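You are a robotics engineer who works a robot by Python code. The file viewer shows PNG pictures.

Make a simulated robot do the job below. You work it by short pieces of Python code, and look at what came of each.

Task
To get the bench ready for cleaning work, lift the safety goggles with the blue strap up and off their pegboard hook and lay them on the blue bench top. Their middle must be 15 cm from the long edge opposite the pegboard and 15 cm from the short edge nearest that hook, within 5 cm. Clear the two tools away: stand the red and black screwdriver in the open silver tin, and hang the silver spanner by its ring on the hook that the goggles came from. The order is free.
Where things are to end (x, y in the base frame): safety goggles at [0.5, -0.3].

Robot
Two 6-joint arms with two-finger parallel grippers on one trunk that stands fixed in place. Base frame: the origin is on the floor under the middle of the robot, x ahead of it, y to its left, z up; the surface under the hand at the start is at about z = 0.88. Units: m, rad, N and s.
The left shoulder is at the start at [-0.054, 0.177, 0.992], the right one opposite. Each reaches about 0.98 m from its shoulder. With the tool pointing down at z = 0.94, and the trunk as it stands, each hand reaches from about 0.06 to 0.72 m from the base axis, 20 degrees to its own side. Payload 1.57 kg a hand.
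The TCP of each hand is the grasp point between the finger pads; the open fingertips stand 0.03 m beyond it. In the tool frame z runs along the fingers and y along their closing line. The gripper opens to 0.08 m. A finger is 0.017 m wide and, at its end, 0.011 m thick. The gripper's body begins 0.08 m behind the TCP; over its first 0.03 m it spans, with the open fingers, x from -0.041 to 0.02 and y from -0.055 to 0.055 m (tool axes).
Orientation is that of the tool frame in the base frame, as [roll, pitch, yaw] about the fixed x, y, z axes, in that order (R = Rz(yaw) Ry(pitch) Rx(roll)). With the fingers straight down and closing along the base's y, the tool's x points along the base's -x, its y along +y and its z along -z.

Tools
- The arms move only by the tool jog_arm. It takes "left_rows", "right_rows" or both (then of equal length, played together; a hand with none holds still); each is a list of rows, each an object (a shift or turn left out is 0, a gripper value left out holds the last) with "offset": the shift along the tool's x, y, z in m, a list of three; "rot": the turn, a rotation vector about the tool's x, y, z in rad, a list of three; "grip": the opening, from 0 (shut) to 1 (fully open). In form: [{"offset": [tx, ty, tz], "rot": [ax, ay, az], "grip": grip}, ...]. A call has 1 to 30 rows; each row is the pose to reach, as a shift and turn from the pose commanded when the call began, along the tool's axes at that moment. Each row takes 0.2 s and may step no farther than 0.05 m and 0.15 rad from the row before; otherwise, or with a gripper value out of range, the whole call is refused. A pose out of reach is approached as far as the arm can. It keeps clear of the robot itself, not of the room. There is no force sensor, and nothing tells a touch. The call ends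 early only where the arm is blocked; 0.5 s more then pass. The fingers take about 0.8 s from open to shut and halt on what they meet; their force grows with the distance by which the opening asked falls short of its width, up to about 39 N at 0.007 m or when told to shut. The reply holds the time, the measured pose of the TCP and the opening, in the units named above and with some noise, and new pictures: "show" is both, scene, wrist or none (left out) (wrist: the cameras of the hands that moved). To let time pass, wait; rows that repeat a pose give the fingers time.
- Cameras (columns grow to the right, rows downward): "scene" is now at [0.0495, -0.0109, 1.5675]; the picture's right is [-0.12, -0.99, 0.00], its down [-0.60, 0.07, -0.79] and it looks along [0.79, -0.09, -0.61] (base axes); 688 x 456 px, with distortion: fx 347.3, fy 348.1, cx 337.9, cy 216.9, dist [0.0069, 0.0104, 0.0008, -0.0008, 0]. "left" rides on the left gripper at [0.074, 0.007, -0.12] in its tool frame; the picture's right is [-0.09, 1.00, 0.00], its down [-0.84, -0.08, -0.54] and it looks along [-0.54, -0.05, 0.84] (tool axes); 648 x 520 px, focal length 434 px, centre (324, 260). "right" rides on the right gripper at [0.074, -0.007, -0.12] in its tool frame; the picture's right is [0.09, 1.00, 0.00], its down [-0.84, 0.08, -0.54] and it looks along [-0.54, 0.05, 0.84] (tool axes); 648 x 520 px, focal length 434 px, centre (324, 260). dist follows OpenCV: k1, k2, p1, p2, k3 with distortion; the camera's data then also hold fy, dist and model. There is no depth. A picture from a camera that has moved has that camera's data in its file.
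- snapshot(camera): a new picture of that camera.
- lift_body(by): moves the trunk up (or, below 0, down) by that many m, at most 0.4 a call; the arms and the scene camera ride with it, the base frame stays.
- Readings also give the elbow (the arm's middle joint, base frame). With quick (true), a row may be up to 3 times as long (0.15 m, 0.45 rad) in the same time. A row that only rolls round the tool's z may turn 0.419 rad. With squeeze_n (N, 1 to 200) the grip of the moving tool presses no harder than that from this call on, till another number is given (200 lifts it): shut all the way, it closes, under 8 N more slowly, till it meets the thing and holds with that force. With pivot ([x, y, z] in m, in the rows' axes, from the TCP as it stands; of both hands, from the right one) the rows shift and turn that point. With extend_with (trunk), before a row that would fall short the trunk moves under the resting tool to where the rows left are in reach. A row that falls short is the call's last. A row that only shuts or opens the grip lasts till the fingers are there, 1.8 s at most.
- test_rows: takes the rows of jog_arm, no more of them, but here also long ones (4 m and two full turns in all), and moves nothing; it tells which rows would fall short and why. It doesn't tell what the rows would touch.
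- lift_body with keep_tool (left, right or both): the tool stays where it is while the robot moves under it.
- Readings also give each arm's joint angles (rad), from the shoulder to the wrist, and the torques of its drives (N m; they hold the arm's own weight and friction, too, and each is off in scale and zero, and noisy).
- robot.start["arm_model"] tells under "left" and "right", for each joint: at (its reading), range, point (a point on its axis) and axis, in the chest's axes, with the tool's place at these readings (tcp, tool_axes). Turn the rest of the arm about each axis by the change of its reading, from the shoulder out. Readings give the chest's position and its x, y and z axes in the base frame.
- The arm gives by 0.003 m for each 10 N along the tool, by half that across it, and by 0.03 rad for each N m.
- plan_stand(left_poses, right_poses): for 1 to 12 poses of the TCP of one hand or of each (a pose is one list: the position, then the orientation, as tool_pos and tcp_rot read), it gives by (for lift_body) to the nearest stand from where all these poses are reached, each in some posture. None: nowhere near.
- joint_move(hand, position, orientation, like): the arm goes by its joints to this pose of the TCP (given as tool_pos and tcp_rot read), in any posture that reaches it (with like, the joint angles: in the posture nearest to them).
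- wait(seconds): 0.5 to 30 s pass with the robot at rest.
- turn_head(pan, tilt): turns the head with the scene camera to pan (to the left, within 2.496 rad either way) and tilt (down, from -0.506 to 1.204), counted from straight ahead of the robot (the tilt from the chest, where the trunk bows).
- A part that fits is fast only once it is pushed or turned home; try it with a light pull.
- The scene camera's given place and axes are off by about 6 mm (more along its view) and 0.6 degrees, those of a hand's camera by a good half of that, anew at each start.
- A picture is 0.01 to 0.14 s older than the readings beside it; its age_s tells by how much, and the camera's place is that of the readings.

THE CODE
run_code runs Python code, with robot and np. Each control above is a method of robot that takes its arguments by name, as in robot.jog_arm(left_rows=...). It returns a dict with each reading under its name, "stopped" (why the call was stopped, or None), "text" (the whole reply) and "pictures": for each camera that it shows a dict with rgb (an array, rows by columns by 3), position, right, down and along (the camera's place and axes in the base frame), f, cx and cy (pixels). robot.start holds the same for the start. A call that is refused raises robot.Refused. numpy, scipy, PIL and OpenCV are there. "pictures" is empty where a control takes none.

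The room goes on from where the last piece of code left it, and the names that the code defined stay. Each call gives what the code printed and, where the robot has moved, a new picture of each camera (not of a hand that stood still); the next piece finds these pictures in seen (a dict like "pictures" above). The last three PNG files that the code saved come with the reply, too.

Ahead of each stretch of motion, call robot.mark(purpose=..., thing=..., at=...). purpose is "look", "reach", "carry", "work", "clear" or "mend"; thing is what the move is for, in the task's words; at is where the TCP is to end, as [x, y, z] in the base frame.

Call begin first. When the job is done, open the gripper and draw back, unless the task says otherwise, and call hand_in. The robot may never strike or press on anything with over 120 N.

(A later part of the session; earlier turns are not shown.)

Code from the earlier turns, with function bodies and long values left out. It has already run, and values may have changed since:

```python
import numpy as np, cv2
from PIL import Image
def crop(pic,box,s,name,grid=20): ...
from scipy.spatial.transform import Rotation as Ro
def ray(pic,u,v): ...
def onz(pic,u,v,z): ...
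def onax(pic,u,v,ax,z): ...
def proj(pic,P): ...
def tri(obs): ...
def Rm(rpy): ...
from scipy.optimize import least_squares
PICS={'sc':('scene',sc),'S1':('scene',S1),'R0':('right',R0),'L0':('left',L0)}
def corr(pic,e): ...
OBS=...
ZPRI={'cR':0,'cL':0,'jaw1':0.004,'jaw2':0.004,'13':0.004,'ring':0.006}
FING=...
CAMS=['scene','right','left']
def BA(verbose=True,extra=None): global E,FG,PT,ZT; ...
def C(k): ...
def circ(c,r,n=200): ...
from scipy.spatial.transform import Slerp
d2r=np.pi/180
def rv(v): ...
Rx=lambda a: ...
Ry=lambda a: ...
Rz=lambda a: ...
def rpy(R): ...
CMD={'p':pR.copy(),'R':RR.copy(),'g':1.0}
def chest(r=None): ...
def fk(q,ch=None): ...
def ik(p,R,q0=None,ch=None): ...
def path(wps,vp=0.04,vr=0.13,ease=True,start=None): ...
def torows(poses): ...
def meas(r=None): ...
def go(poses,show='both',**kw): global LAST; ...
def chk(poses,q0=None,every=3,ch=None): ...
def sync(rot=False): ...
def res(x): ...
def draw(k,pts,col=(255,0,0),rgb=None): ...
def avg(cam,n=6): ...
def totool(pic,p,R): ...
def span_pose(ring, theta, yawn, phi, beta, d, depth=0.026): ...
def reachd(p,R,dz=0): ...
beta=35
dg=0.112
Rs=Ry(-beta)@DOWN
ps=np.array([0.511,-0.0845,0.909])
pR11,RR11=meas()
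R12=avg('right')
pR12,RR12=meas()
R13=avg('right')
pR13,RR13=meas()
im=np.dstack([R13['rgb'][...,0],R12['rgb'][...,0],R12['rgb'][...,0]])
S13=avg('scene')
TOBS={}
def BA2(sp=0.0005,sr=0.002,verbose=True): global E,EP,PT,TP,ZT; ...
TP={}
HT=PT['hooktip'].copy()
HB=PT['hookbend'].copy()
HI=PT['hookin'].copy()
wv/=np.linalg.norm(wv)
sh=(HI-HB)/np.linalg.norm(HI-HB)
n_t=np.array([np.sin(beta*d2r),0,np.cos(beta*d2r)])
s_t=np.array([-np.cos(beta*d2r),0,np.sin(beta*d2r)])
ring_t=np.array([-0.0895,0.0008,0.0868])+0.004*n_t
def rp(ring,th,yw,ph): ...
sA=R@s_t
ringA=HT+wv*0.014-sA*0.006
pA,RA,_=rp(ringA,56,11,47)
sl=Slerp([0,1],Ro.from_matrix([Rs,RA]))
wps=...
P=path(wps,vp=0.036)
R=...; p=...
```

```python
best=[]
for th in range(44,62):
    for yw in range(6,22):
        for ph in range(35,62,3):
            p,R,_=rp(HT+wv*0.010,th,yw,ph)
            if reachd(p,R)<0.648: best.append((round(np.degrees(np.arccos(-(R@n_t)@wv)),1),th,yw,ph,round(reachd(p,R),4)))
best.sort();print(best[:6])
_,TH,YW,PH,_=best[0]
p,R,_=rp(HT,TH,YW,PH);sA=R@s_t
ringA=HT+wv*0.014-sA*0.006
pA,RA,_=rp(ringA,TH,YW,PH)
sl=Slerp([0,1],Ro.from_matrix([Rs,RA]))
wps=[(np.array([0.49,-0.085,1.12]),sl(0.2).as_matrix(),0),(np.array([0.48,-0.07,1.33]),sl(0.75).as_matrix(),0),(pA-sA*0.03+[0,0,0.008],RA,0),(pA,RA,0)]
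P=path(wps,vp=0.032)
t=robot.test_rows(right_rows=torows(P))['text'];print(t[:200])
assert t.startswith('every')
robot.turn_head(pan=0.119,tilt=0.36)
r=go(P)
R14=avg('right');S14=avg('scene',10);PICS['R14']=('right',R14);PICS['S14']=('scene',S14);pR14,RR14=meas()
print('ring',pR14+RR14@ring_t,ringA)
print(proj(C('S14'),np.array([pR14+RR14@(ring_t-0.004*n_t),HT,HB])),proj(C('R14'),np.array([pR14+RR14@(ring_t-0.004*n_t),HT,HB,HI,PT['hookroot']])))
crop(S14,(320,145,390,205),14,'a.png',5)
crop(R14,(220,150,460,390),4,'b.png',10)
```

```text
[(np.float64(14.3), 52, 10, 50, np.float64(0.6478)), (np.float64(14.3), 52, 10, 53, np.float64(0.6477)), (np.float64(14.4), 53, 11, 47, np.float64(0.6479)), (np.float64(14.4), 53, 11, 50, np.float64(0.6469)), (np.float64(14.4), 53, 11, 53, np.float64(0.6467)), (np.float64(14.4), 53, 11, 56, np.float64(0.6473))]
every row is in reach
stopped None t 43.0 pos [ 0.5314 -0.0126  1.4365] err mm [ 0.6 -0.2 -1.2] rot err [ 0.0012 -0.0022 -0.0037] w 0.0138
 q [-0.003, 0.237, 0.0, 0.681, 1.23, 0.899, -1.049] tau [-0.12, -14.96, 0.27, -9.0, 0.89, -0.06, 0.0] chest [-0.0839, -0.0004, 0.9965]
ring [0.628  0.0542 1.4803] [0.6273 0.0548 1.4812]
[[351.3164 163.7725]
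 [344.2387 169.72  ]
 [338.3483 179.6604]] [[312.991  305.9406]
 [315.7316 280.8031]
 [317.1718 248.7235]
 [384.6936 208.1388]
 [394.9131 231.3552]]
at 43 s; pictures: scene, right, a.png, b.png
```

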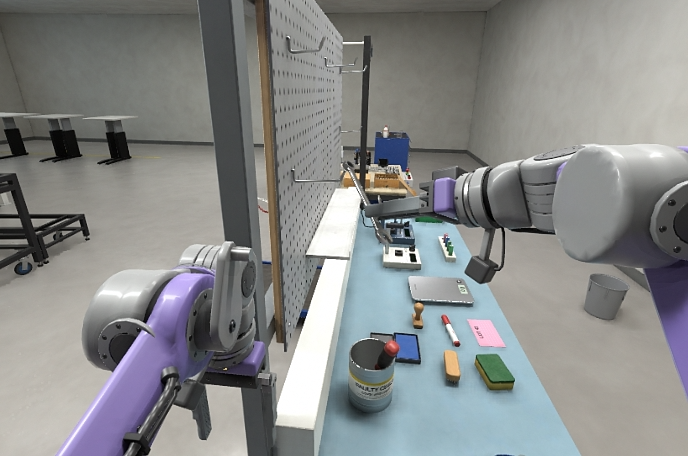

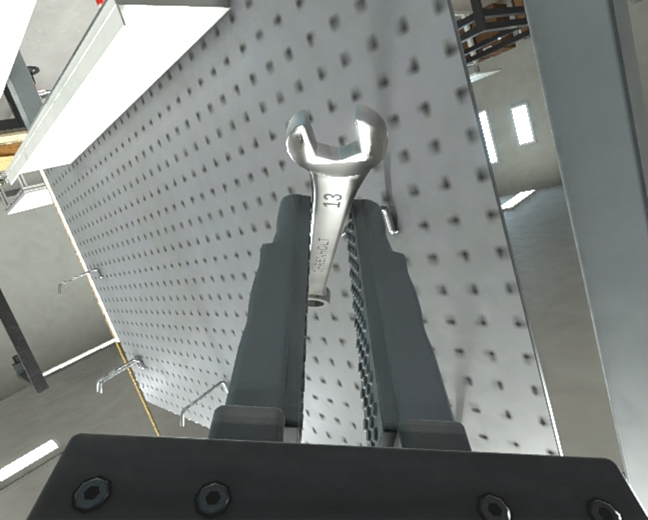

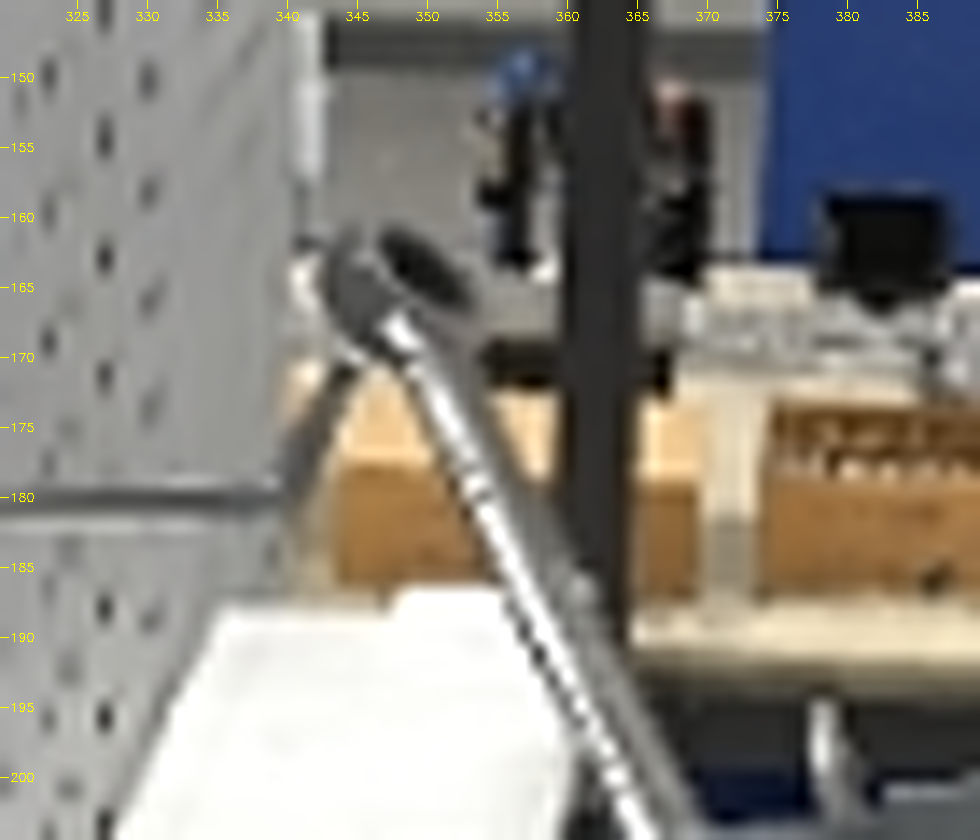

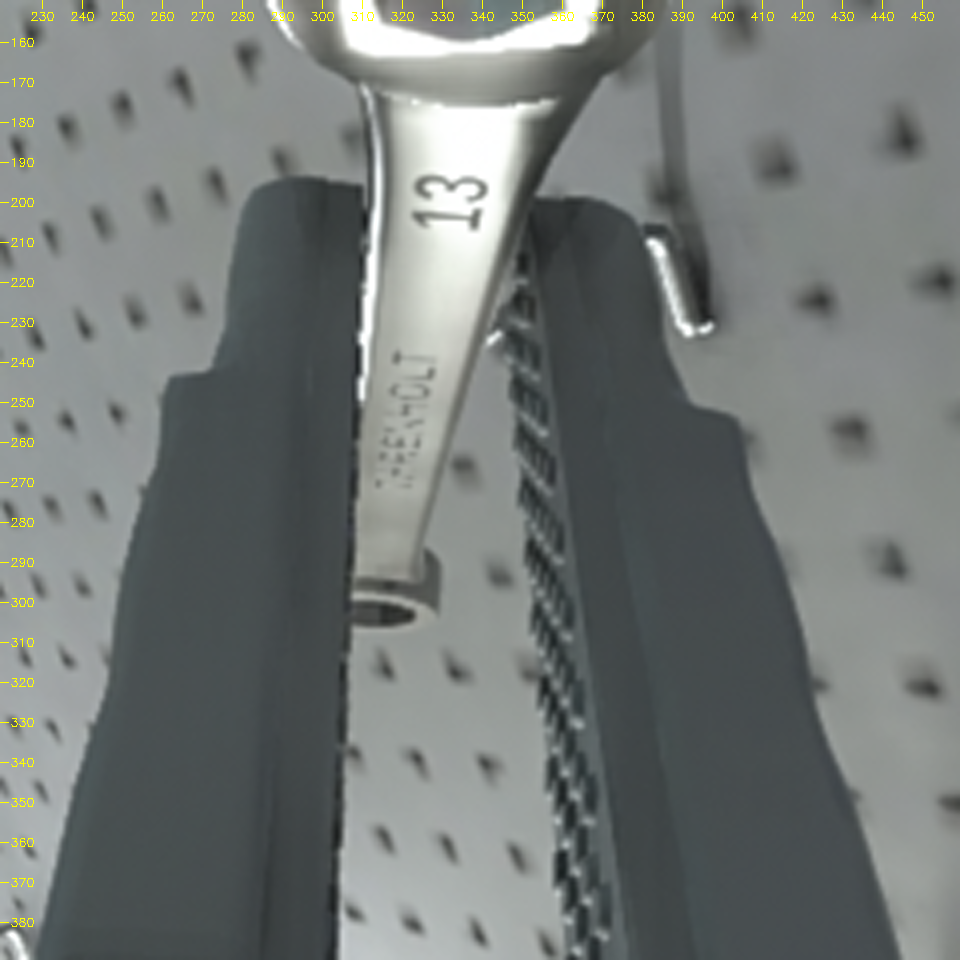

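```python
crop(S14,(285,160,305,186),20,'c.png',5)
OBS['hookroot']+=[('R14',394,231),('S14',292.3,168.8)]
OBS['hookin']+=[('R14',383,208.3),('S14',294.3,180.2)]
OBS['hookbend']+=[('S14',339.5,179.7)]
OBS['hooktip']+=[('S14',344.6,169.4)]
TP['ringtop']=np.array([-0.0895,0.0008,0.0868])
TOBS['ringtop']=[('R14',311.8,302.6,pR14,RR14),('S14',349.8,163.7,pR14,RR14),('S13',300.5,200.8,pR13,RR13)]
BA2()
HT=PT['hooktip'].copy();HB=PT['hookbend'].copy();HI=PT['hookin'].copy()
ring_t=TP['ringtop']+0.004*n_t
ringw=pR14+RR14@ring_t
B=np.stack([RR14@s_t,RR14[:,1],RR14@n_t],1)
print('tip rel ring (s,y,n)',B.T@(HT-ringw),'bend',B.T@(HB-ringw),'wire dir',B.T@wv)
# relative check straight from this pair of pictures
cS=corr(S14,E['scene']+EP['S14']);cR=corr(R14,E['right']+EP['R14'])
rt,e=tri([(cS,349.8,163.7),(cR,311.8,302.6)]);print(rt,e,B.T@(HT-rt-0.004*B[:,2]))
def ringpts(p,R):
    t=np.linspace(0,2*np.pi,24,endpoint=False);y=np.array([0,1.,0])
    return np.array([p+R@(ring_t+h*n_t+r_*(np.cos(a)*s_t+np.sin(a)*y)) for a in t for h,r_ in((-0.004,0.0068),(-0.004,0.0104),(0.004,0.0104))])
def ov(pic,c,pts,box,s,name):
    x0,y0,x1,y1=box
    im=cv2.resize(np.ascontiguousarray(pic['rgb'][y0:y1,x0:x1]),None,fx=s,fy=s,interpolation=cv2.INTER_CUBIC)
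    for u,v in proj(c,pts): cv2.circle(im,(int((u-x0+.5)*s),int((v-y0+.5)*s)),2,(255,0,0),-1)
    Image.fromarray(im).save(name)
hookpts=np.vstack([np.linspace(HT,HB,6),np.linspace(HB,HI,16),np.linspace(HI,PT['hookroot'],5)])
ov(S14,cS,np.vstack([ringpts(pR14,RR14),hookpts]),(325,150,370,190),20,'a.png')
ov(R14,cR,np.vstack([ringpts(pR14,RR14),hookpts]),(290,195,410,320),8,'b.png')
```

```text
cost 42.023178127860106 zt 0.8808882988254553 [0.0268 0.0082]
scene [-0.0005 -0.0041 -0.0062  0.0034  0.0102 -0.0126]
right [-0.0024 -0.0018  0.0002  0.0006  0.003   0.0057]
left [ 0.0024 -0.     -0.0001  0.0003  0.0041  0.0023]
ring [ 0.6335 -0.0851  0.8893] [0.0013 0.0006 0.0008] [[-0.0, -0.0], [-0.4, 0.4], [-0.1, -0.3], [0.4, -1.6], [0.6, -0.9], [0.2, 0.5]]
13 [ 0.514  -0.0844  0.8869] [0.0007 0.0004 0.0007] [[-0.5, 0.0], [0.8, -0.4], [0.4, -0.0], [-1.7, 1.8], [1.3, 0.8], [0.4, -2.8], [1.1, -1.2], [0.8, -0.2]]
hookroot [0.633  0.1547 1.4688] [0.0008 0.0013 0.0005] [[-0.0, -0.9], [-0.3, -0.1], [1.4, 0.3], [-1.7, -1.1], [0.8, 2.4], [0.2, 0.3], [-0.2, 0.3]]
hooktip [0.6319 0.0636 1.4718] [0.0009 0.0012 0.0005] [[0.2, -0.2], [-0.3, -0.0], [1.1, -0.4], [-0.2, 0.3]]
hookbend [0.632  0.0729 1.4539] [0.001  0.0012 0.0005] [[-0.0, -0.5], [-0.7, -0.3], [-0.7, -1.1], [2.7, 3.8], [-0.8, -0.1]]
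hookin [0.6333 0.1509 1.4492] [0.0008 0.0013 0.0004] [[0.4, -0.0], [0.2, -0.4], [2.2, 0.2], [-2.0, -0.5], [1.2, 1.5], [0.9, -0.2], [0.2, -0.0]]
ringtop [-0.0909  0.0002  0.0915] [0.0012 0.0005 0.0017] [[-0.0, 0.0], [-0.2, -0.1], [0.0, 0.4]]
tip rel ring (s,y,n) [-0.0012  0.0012  0.0099] bend [-0.0062  0.0007  0.0294] wire dir [ 0.2491  0.0255 -0.9681]
[0.6304 0.0547 1.4826] [array([ 0., -0.]), array([ 0. , -0.1])] [-0.0006  0.0009  0.01  ]
at 43 s; pictures: c.png, a.png, b.png
```

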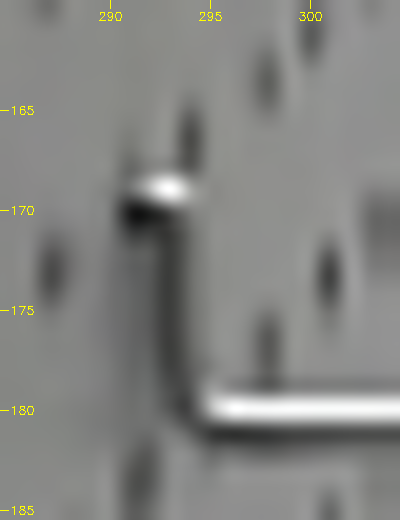

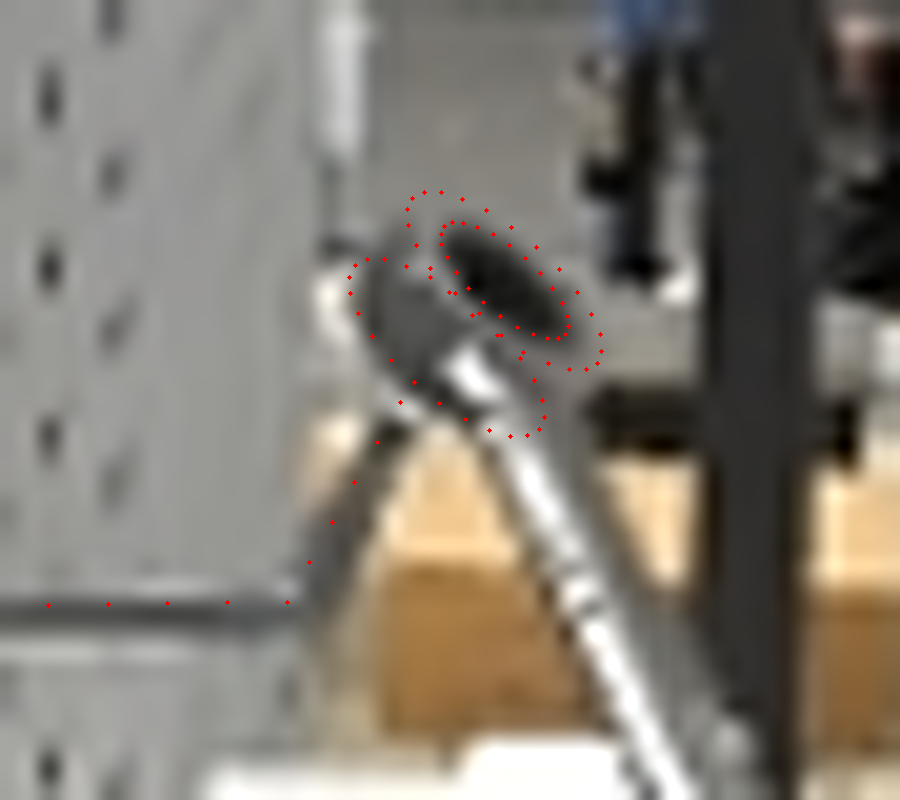

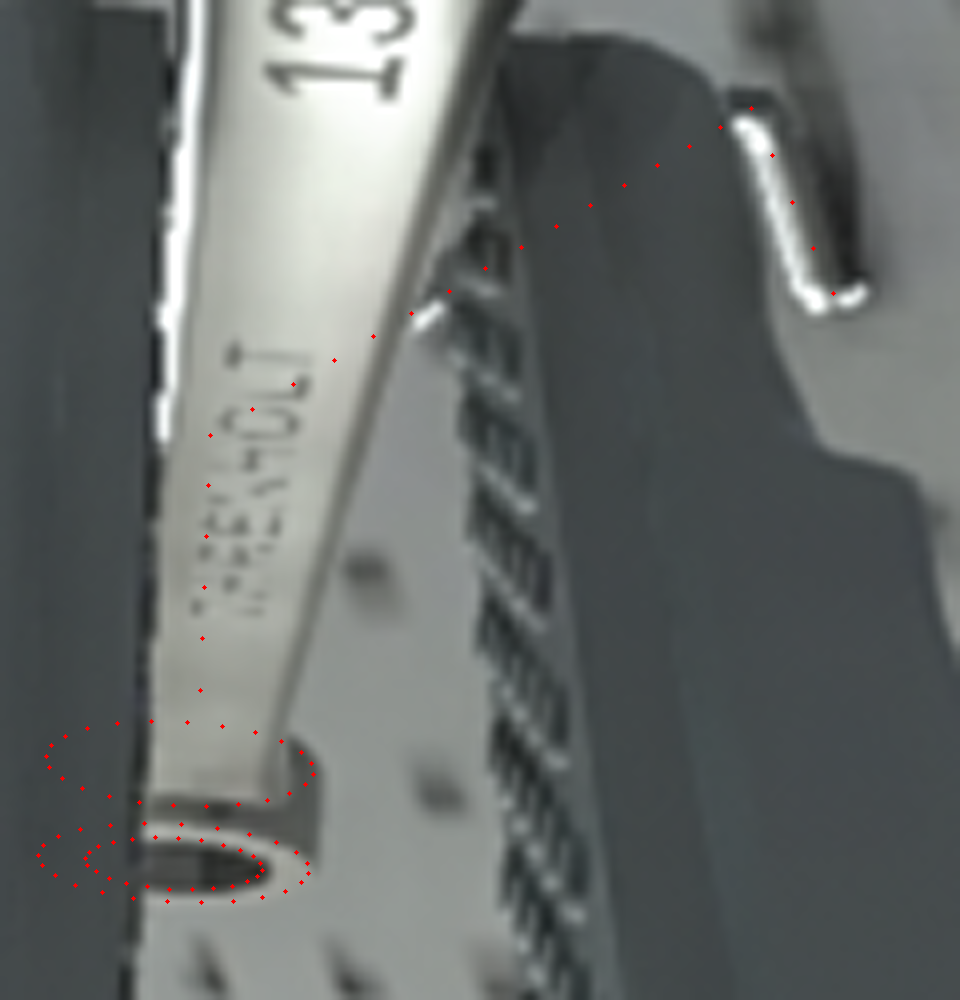

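```python
ring_t=ring_t-0.0007*s_t
off=pR14-CMD['p']
def rpc(*a):
    p,R,g=rp(*a);return p-off*0.5,R,g
nA=RA@n_t
P=[rpc(HT-nA*0.0065,TH,YW,PH),rpc(HT-nA*0.003,TH,YW,PH),rpc(HT,TH,YW,PH),rpc(HT-wv*0.0035,TH,YW,PH),rpc(HT-wv*0.007,TH-1,YW,PH-1),rpc(HT-wv*0.009,TH-2,YW,PH-2)]
for p,R,g in P: print(p-CMD['p'],reachd(p,R))
r=go(P)
R15=avg('right');S15=avg('scene',10);PICS['R15']=('right',R15);PICS['S15']=('scene',S15);pR15,RR15=meas()
print('ring',pR15+RR15@ring_t,HT-wv*0.009)
crop(S15,(325,150,370,195),20,'a.png',5)
crop(R15,(290,195,410,340),7,'b.png',10)
```

```text
[-0.0001  0.0021 -0.0027] 0.6433725222663735
[ 0.0005  0.0042 -0.0054] 0.6414745878440017
[ 0.0011  0.0061 -0.0078] 0.6398570956667909
[ 0.0011  0.0077 -0.0109] 0.6373163919070982
[ 0.0025  0.0086 -0.016 ] 0.631608536290043
[ 0.0039  0.0089 -0.0199] 0.6270417093288465
stopped None t 44.5 pos [ 0.5342 -0.006   1.4166] err mm [-0.5 -2.5 -1.2] rot err [ 0.0031 -0.0019 -0.0029] w 0.0138
 q [-0.009, 0.168, 0.0, 0.824, 1.279, 0.915, -1.086] tau [-0.49, -13.72, 0.34, -10.35, 0.8, -0.04, 0.09] chest [-0.0839, -0.0005, 0.9965]
ring [0.6313 0.0649 1.4636] [0.6319 0.0677 1.4638]
at 45 s; pictures: scene, right, a.png, b.png
```

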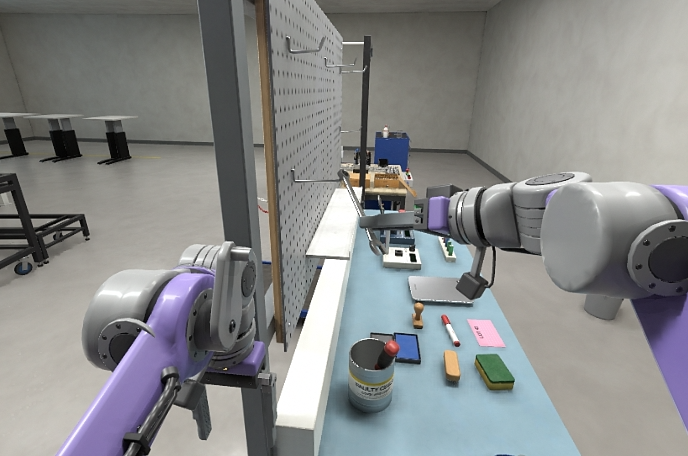

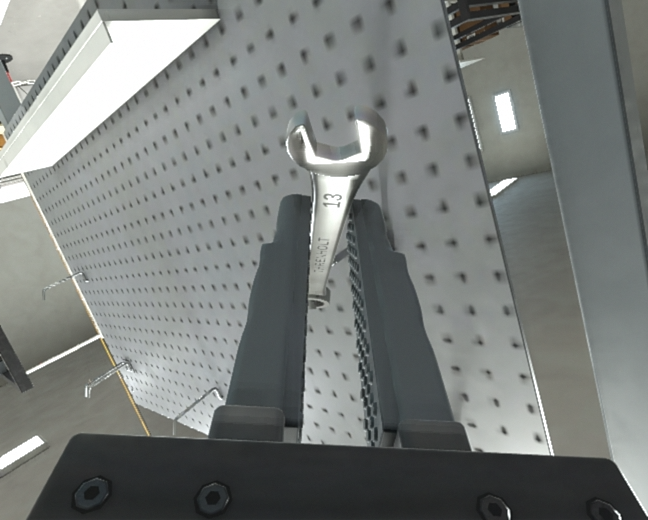

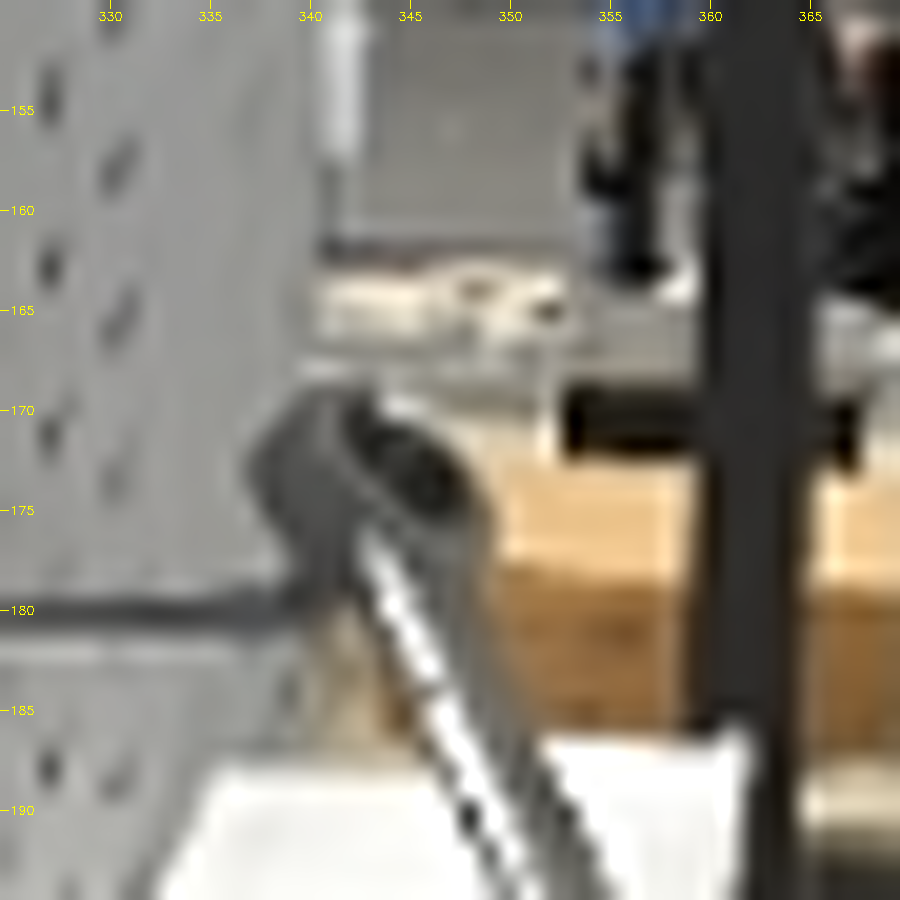

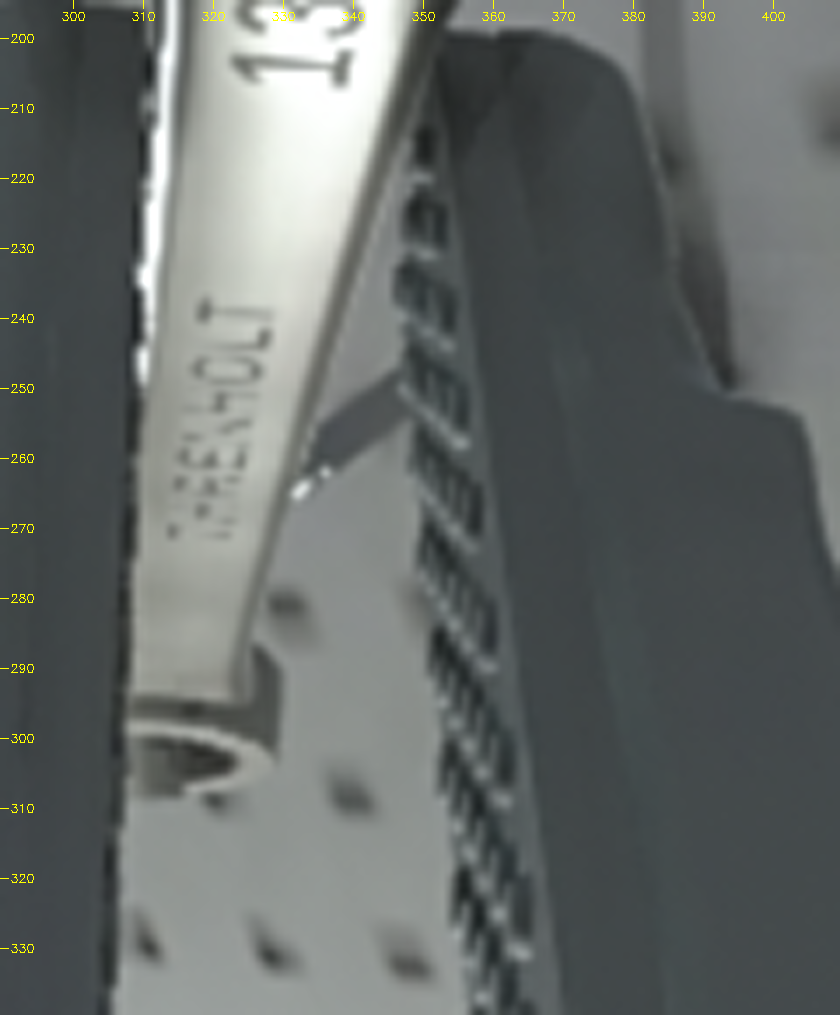

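```python
bias=np.array([0.0002,0.0014,0.0007])
ins=(wv+sh)/np.linalg.norm(wv+sh)
HBc=np.array([0.632,0.0724,1.4539])
K=[(HBc+wv*0.008,47,9,47),(HBc+wv*0.0058+ins*0.0002,43.5,8.5,46),(HBc+wv*0.0036+ins*0.0005,40,8,45),(HBc+wv*0.0016+ins*0.0009,36.5,7,44),(HBc+ins*0.0012,33,6,43),
   (HBc+sh*0.0018+ins*0.0009,29.5,5.5,42),(HBc+sh*0.004+ins*0.0005,26,5,41),(HBc+sh*0.0065,22.5,4.5,40),(HBc+sh*0.0095,19,4,39),(HBc+sh*0.013,16,3.5,38),(HBc+sh*0.016,14,3,37)]
P=[]
for k in K:
    p,R,g=rp(*k);P.append((p+bias,R,g))
chk(P,every=2)
t=robot.test_rows(right_rows=torows(P))['text'];print(t[:200]);assert t.startswith('every')
r=go(P)
R16=avg('right');S16=avg('scene',10);PICS['R16']=('right',R16);PICS['S16']=('scene',S16);pR16,RR16=meas()
print('ring',pR16+RR16@ring_t,K[-1][0])
crop(S16,(305,155,365,215),15,'a.png',5)
crop(R16,(290,195,410,340),7,'b.png',10)
```

```text
0 [ 0.5369 -0.0012  1.4117] [-0.    0.17  0.87  1.33  0.95 -1.09] 0.0 wrist [ 0.4176 -0.1757  1.4726]
2 [0.5402 0.0041 1.3988] [ 0.01  0.13  1.01  1.45  1.01 -1.12] 0.0 wrist [ 0.4267 -0.1805  1.4372]
4 [0.5439 0.0093 1.3877] [ 0.02  0.13  1.13  1.57  1.09 -1.13] 0.0 wrist [ 0.4395 -0.1838  1.403 ]
6 [0.5475 0.0187 1.3776] [ 0.    0.13  1.24  1.69  1.12 -1.16] 0.0 wrist [ 0.4493 -0.1779  1.3675]
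8 [0.5513 0.0312 1.3681] [-0.03  0.15  1.35  1.82  1.15 -1.18] 0.0 wrist [ 0.4595 -0.1655  1.3321]
10 [0.5552 0.0432 1.3612] [-0.05  0.18  1.42  1.91  1.17 -1.21] 0.0 wrist [ 0.47  -0.152  1.306]
every row is in reach
stopped None t 47.1 pos [0.5566 0.0421 1.36  ] err mm [ 1.4 -1.1 -1.2] rot err [ 0.0005 -0.0018 -0.0001] w 0.0138
 q [-0.049, 0.185, 0.0, 1.424, 1.909, 1.169, -1.211] tau [-0.07, -15.89, 0.44, -11.97, 0.89, 0.41, 0.06] chest [-0.0835, -0.0003, 0.9966]
ring [0.6336 0.0886 1.4526] [0.6322 0.0884 1.4529]
at 47 s; pictures: scene, right, a.png, b.png
```

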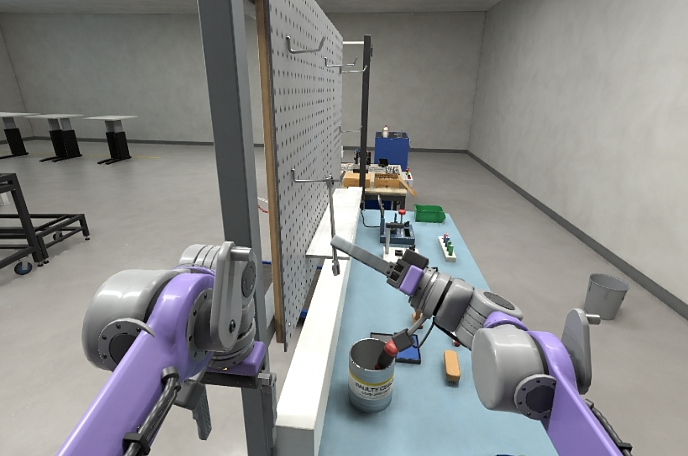

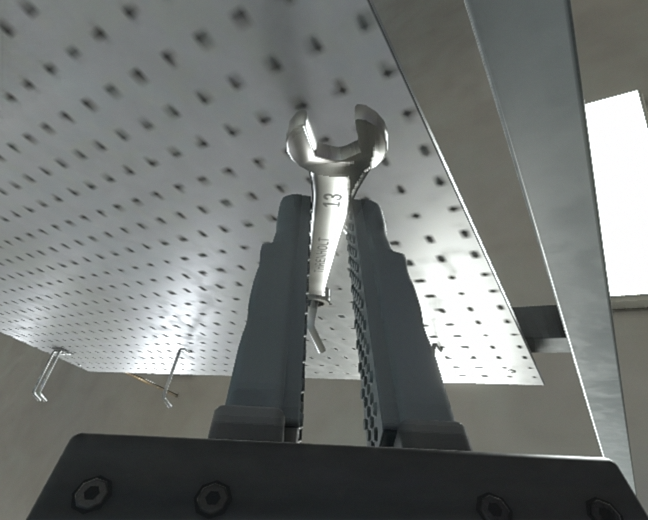

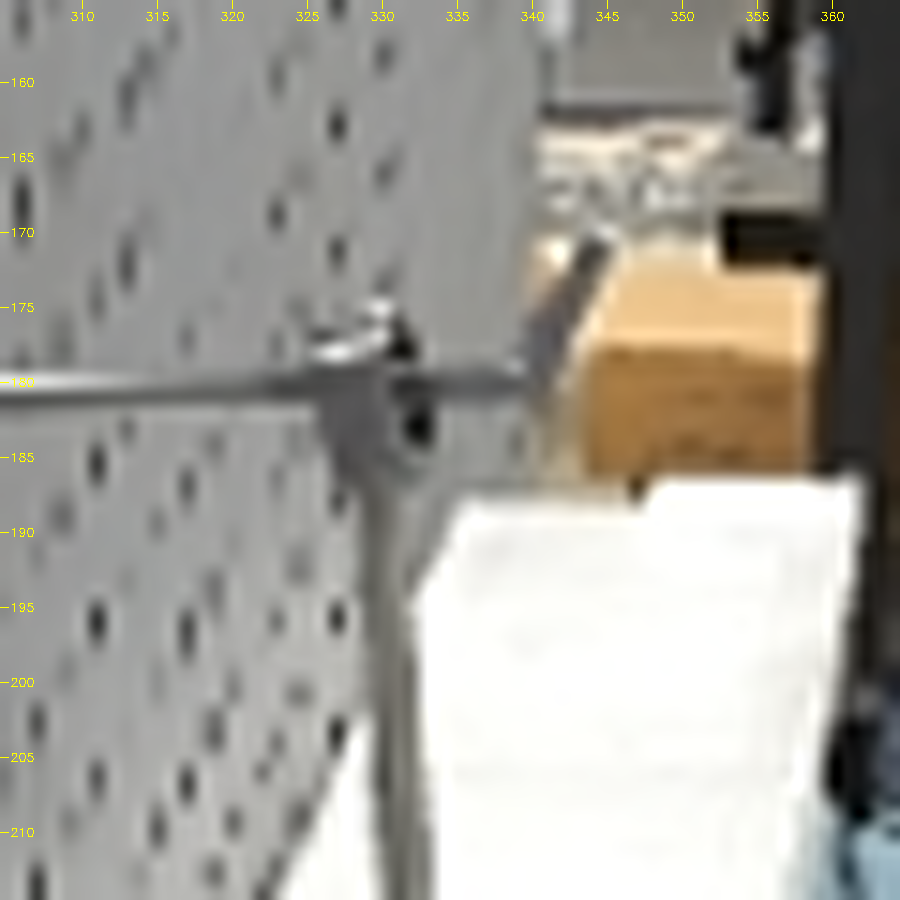

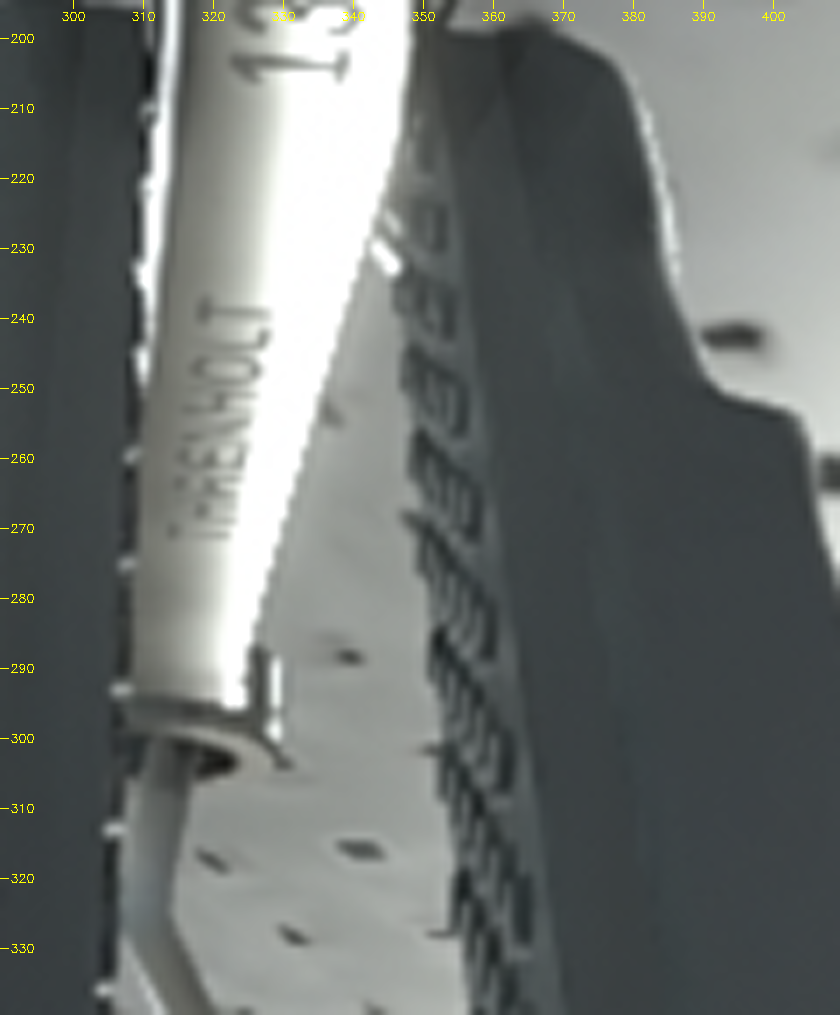

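```python
bias=np.array([-0.0005,0.0007,0.0007])
P=[]
N_=12
for i in range(1,N_+1):
    t=i/N_;t=0.5*t+0.5*(3*t*t-2*t**3)
    c_=HBc+sh*(0.016+0.034*t)-np.array([0,0,0.003])*max(0,(t-0.6)/0.4)
    p,R,g=rp(c_,14-12*t,3*(1-t),37-36*t);P.append((p+bias,R,g))
chk(P,every=3);print(reachd(*P[-1][:2]))
t=robot.test_rows(right_rows=torows(P))['text'];print(t[:200]);assert t.startswith('every')
robot.mark(purpose="carry",thing="silver spanner",at=P[-1][0].tolist())
r=go(P)
R17=avg('right');S17=avg('scene',10);pR17,RR17=meas()
print('ring',pR17+RR17@ring_t,c_)
crop(S17,(285,155,365,280),8,'a.png',5)
crop(R17,(270,195,410,420),4,'b.png',10)
```

```text
0 [0.5579 0.0443 1.3584] [-0.05  0.2   1.44  1.92  1.19 -1.24] 0.0 wrist [ 0.4764 -0.1512  1.2988]
3 [0.575  0.0542 1.3462] [-0.07  0.32  1.49  2.    1.28 -1.37] 0.0 wrist [ 0.5124 -0.1413  1.2672]
6 [0.5983 0.0693 1.3345] [-0.09  0.49  1.49  2.07  1.39 -1.53] 0.0 wrist [ 0.5613 -0.1233  1.2347]
9 [0.6203 0.0847 1.3259] [-0.12  0.67  1.44  2.12  1.49 -1.68] 0.0 wrist [ 0.6074 -0.1027  1.2113]
11 [0.63   0.0918 1.3234] [-0.13  0.77  1.38  2.14  1.53 -1.75] 0.0 wrist [ 0.6278 -0.0927  1.2036]
0.6294719252037693
every row is in reach
stopped None t 49.8 pos [0.6285 0.0899 1.3232] err mm [-1.5 -1.9 -0.2] rot err [ 0.0046 -0.001  -0.0023] w 0.0138
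 q [-0.127, 0.764, 0.0, 1.389, 2.147, 1.529, -1.747] tau [-0.9, -23.26, 0.31, -10.22, 0.46, -0.11, 0.12] chest [-0.0838, -0.0004, 0.9966]
ring [0.6305 0.1205 1.4486] [0.6325 0.1223 1.4479]
at 50 s; pictures: scene, right, a.png, b.png
```

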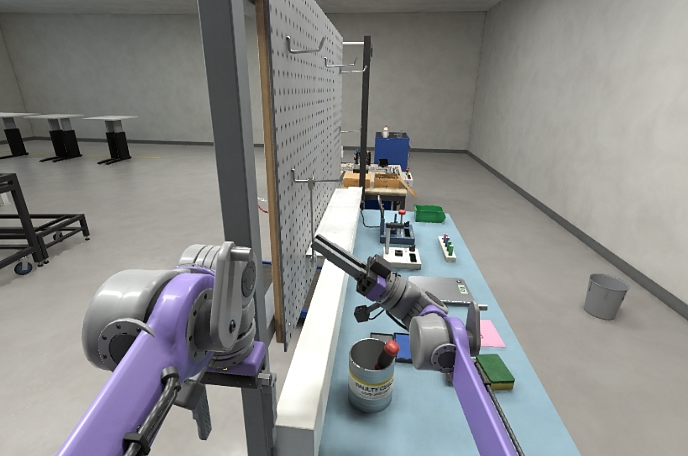

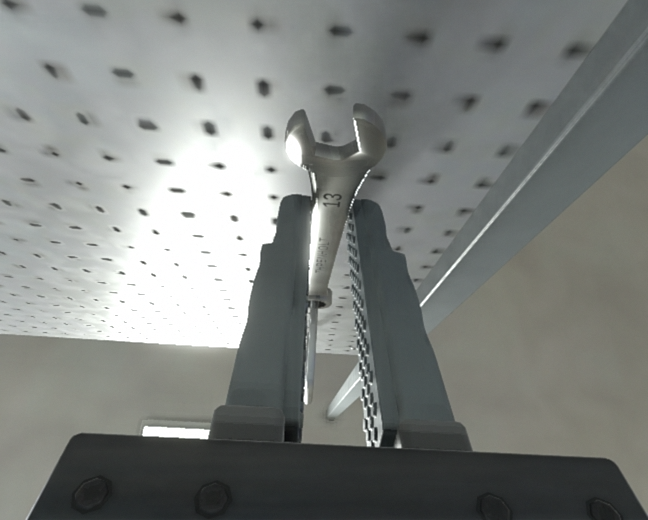

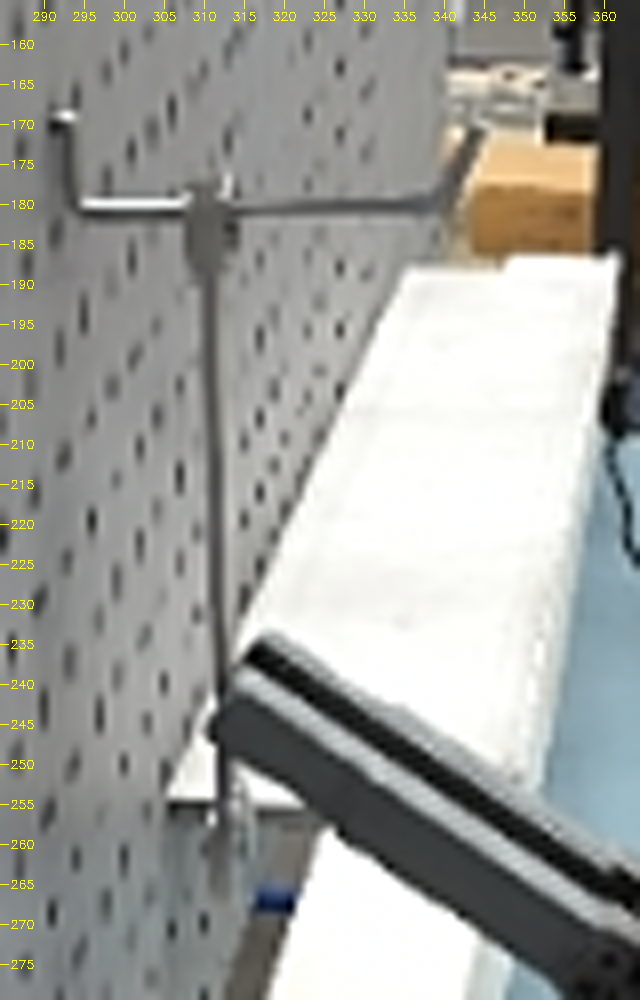

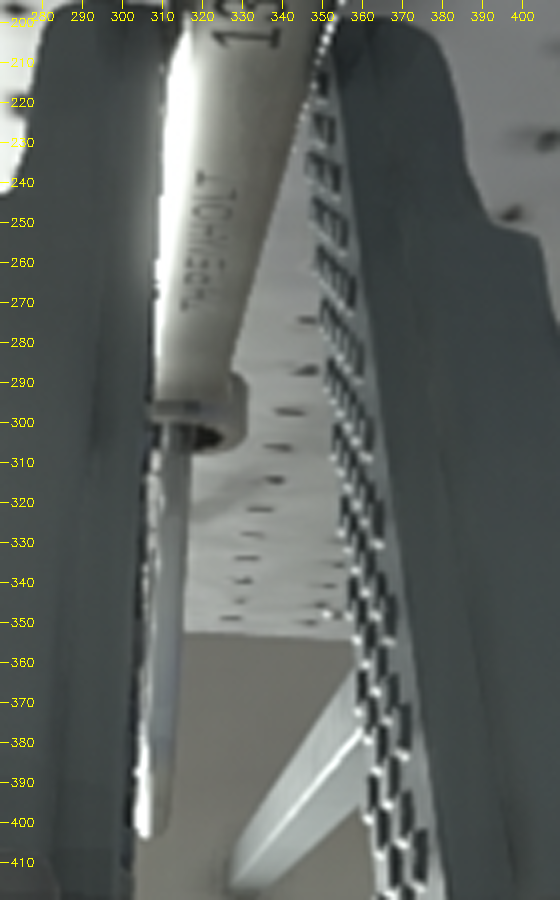

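```python
p0,R0_=CMD['p'].copy(),CMD['R'].copy()
pe=np.array([0.53,-0.08,1.30])
robot.mark(purpose="clear",thing="silver spanner",at=pe.tolist())
P=[(p0,R0_,0.3),(p0,R0_,0.6)]+path([(p0+[0,-0.05,-0.012],R0_,0.8),(pe,Rz(-15)@R0_,1.0)],start=(p0,R0_,0.6),vp=0.032)
t=robot.test_rows(right_rows=torows(P))['text'];print(t[:200]);assert t.startswith('every')
r=go(P)
S18=r['pictures']['scene']
crop(S18,(270,155,380,290),7,'a.png',10)
```

```text
every row is in reach
stopped None t 52.9 pos [ 0.5297 -0.0799  1.2973] err mm [-0.3  0.1 -2.7] rot err [-0.0009  0.0024  0.0004] w 0.0789
 q [0.161, 0.295, 0.0, 1.787, 2.178, 1.555, -1.726] tau [-0.41, -16.63, 0.2, -10.72, 0.84, 0.14, -0.03] chest [-0.0838, -0.0004, 0.9965]
at 53 s; pictures: scene, right, a.png
```

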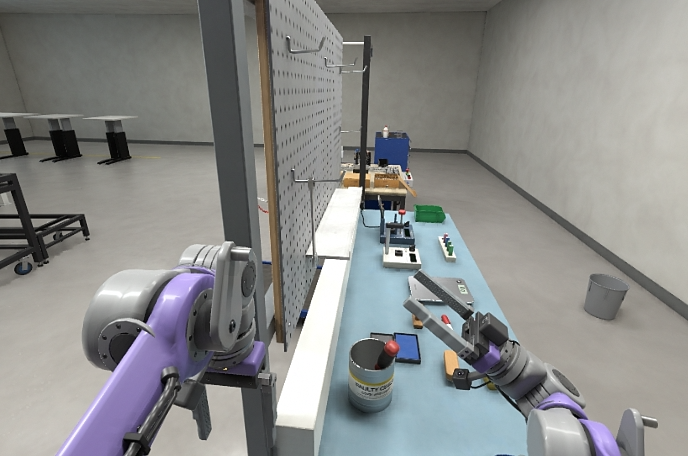

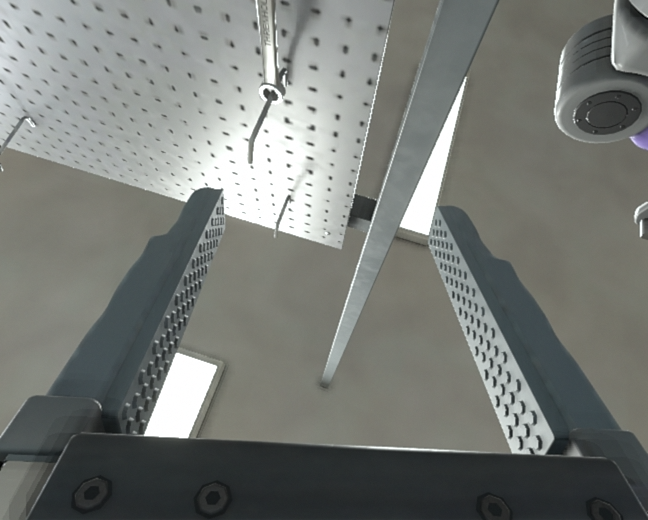

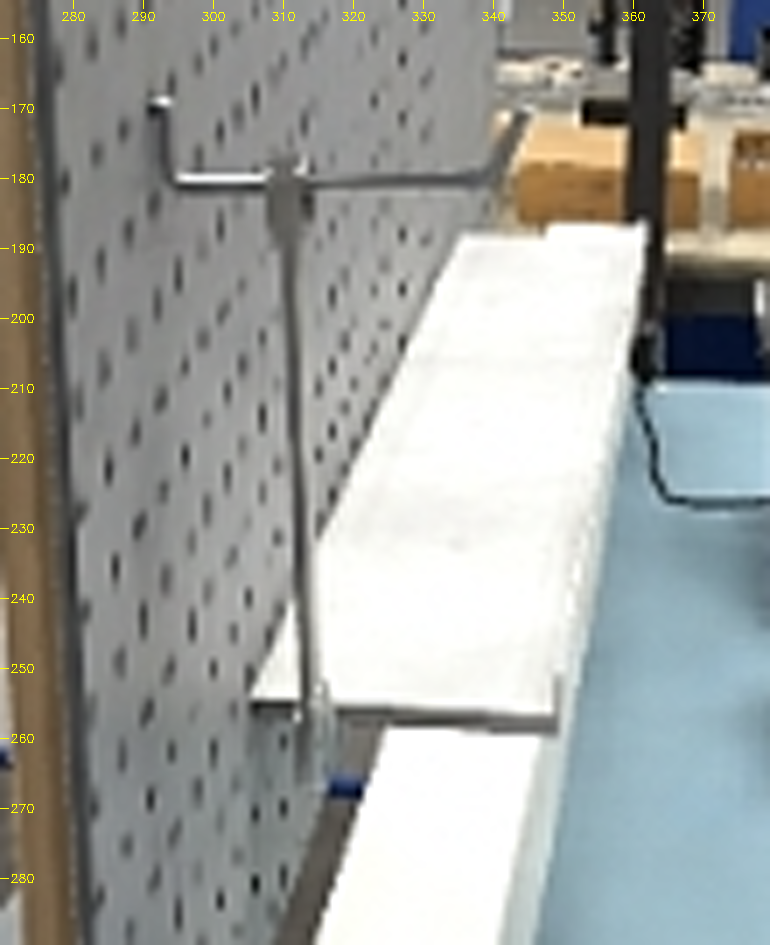

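```python
robot.mark(purpose="look",thing="safety goggles",at=pe.tolist())
r=robot.turn_head(pan=-0.12,tilt=0.6)
S19=r['pictures']['scene'];PICS['S19']=('scene',S19)
c=C('S10')
pts={'strap rear':onz(c,361,238,0.892),'lens front':onz(c,433,231,0.945),'far strap end':onz(c,386,210.5,0.912),'near strap end':onz(c,409.3,261,0.912)}
for k,v in pts.items(): print(k,v)
mid=np.array([(pts['far strap end'][0]+pts['near strap end'][0])/2,(pts['strap rear'][1]+pts['lens front'][1])/2])
cor=onz(c,483.7,283,0.88);print('middle',mid,'corner',cor,'from short edge',mid[0]-cor[0],'from long edge',mid[1]-cor[1])
a1=robot.snapshot(camera='right')['pictures']['right']
crop(a1,(220,0,330,180),4,'a.png',20)
```

```text
strap rear [ 0.5274 -0.2125  0.892 ]
lens front [ 0.4695 -0.3635  0.945 ]
far strap end [ 0.5824 -0.2938  0.912 ]
near strap end [ 0.4249 -0.2934  0.912 ]
middle [ 0.5037 -0.288 ] corner [ 0.3495 -0.4477  0.88  ] from short edge 0.1541658551393723 from long edge 0.15975799024412662
at 54 s; pictures: scene, a.png
```

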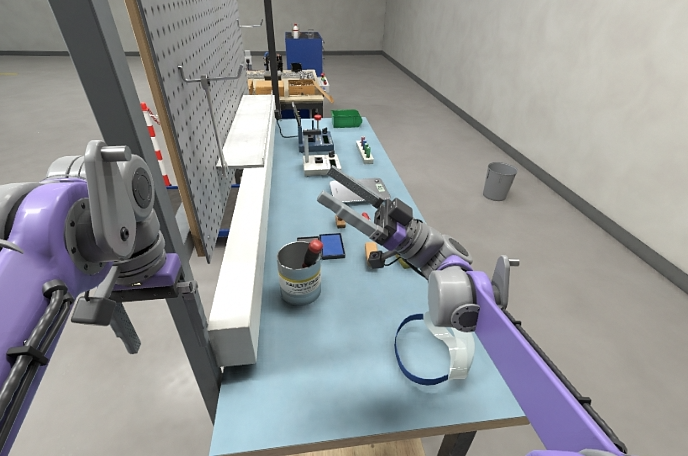

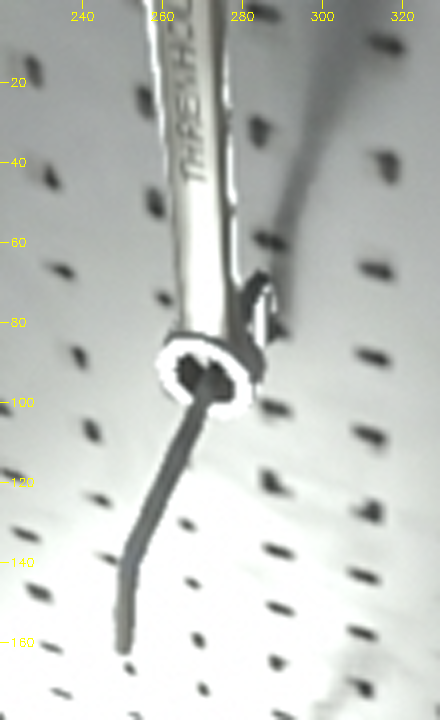

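Request:
hand_in()

```text
Handed in.
```

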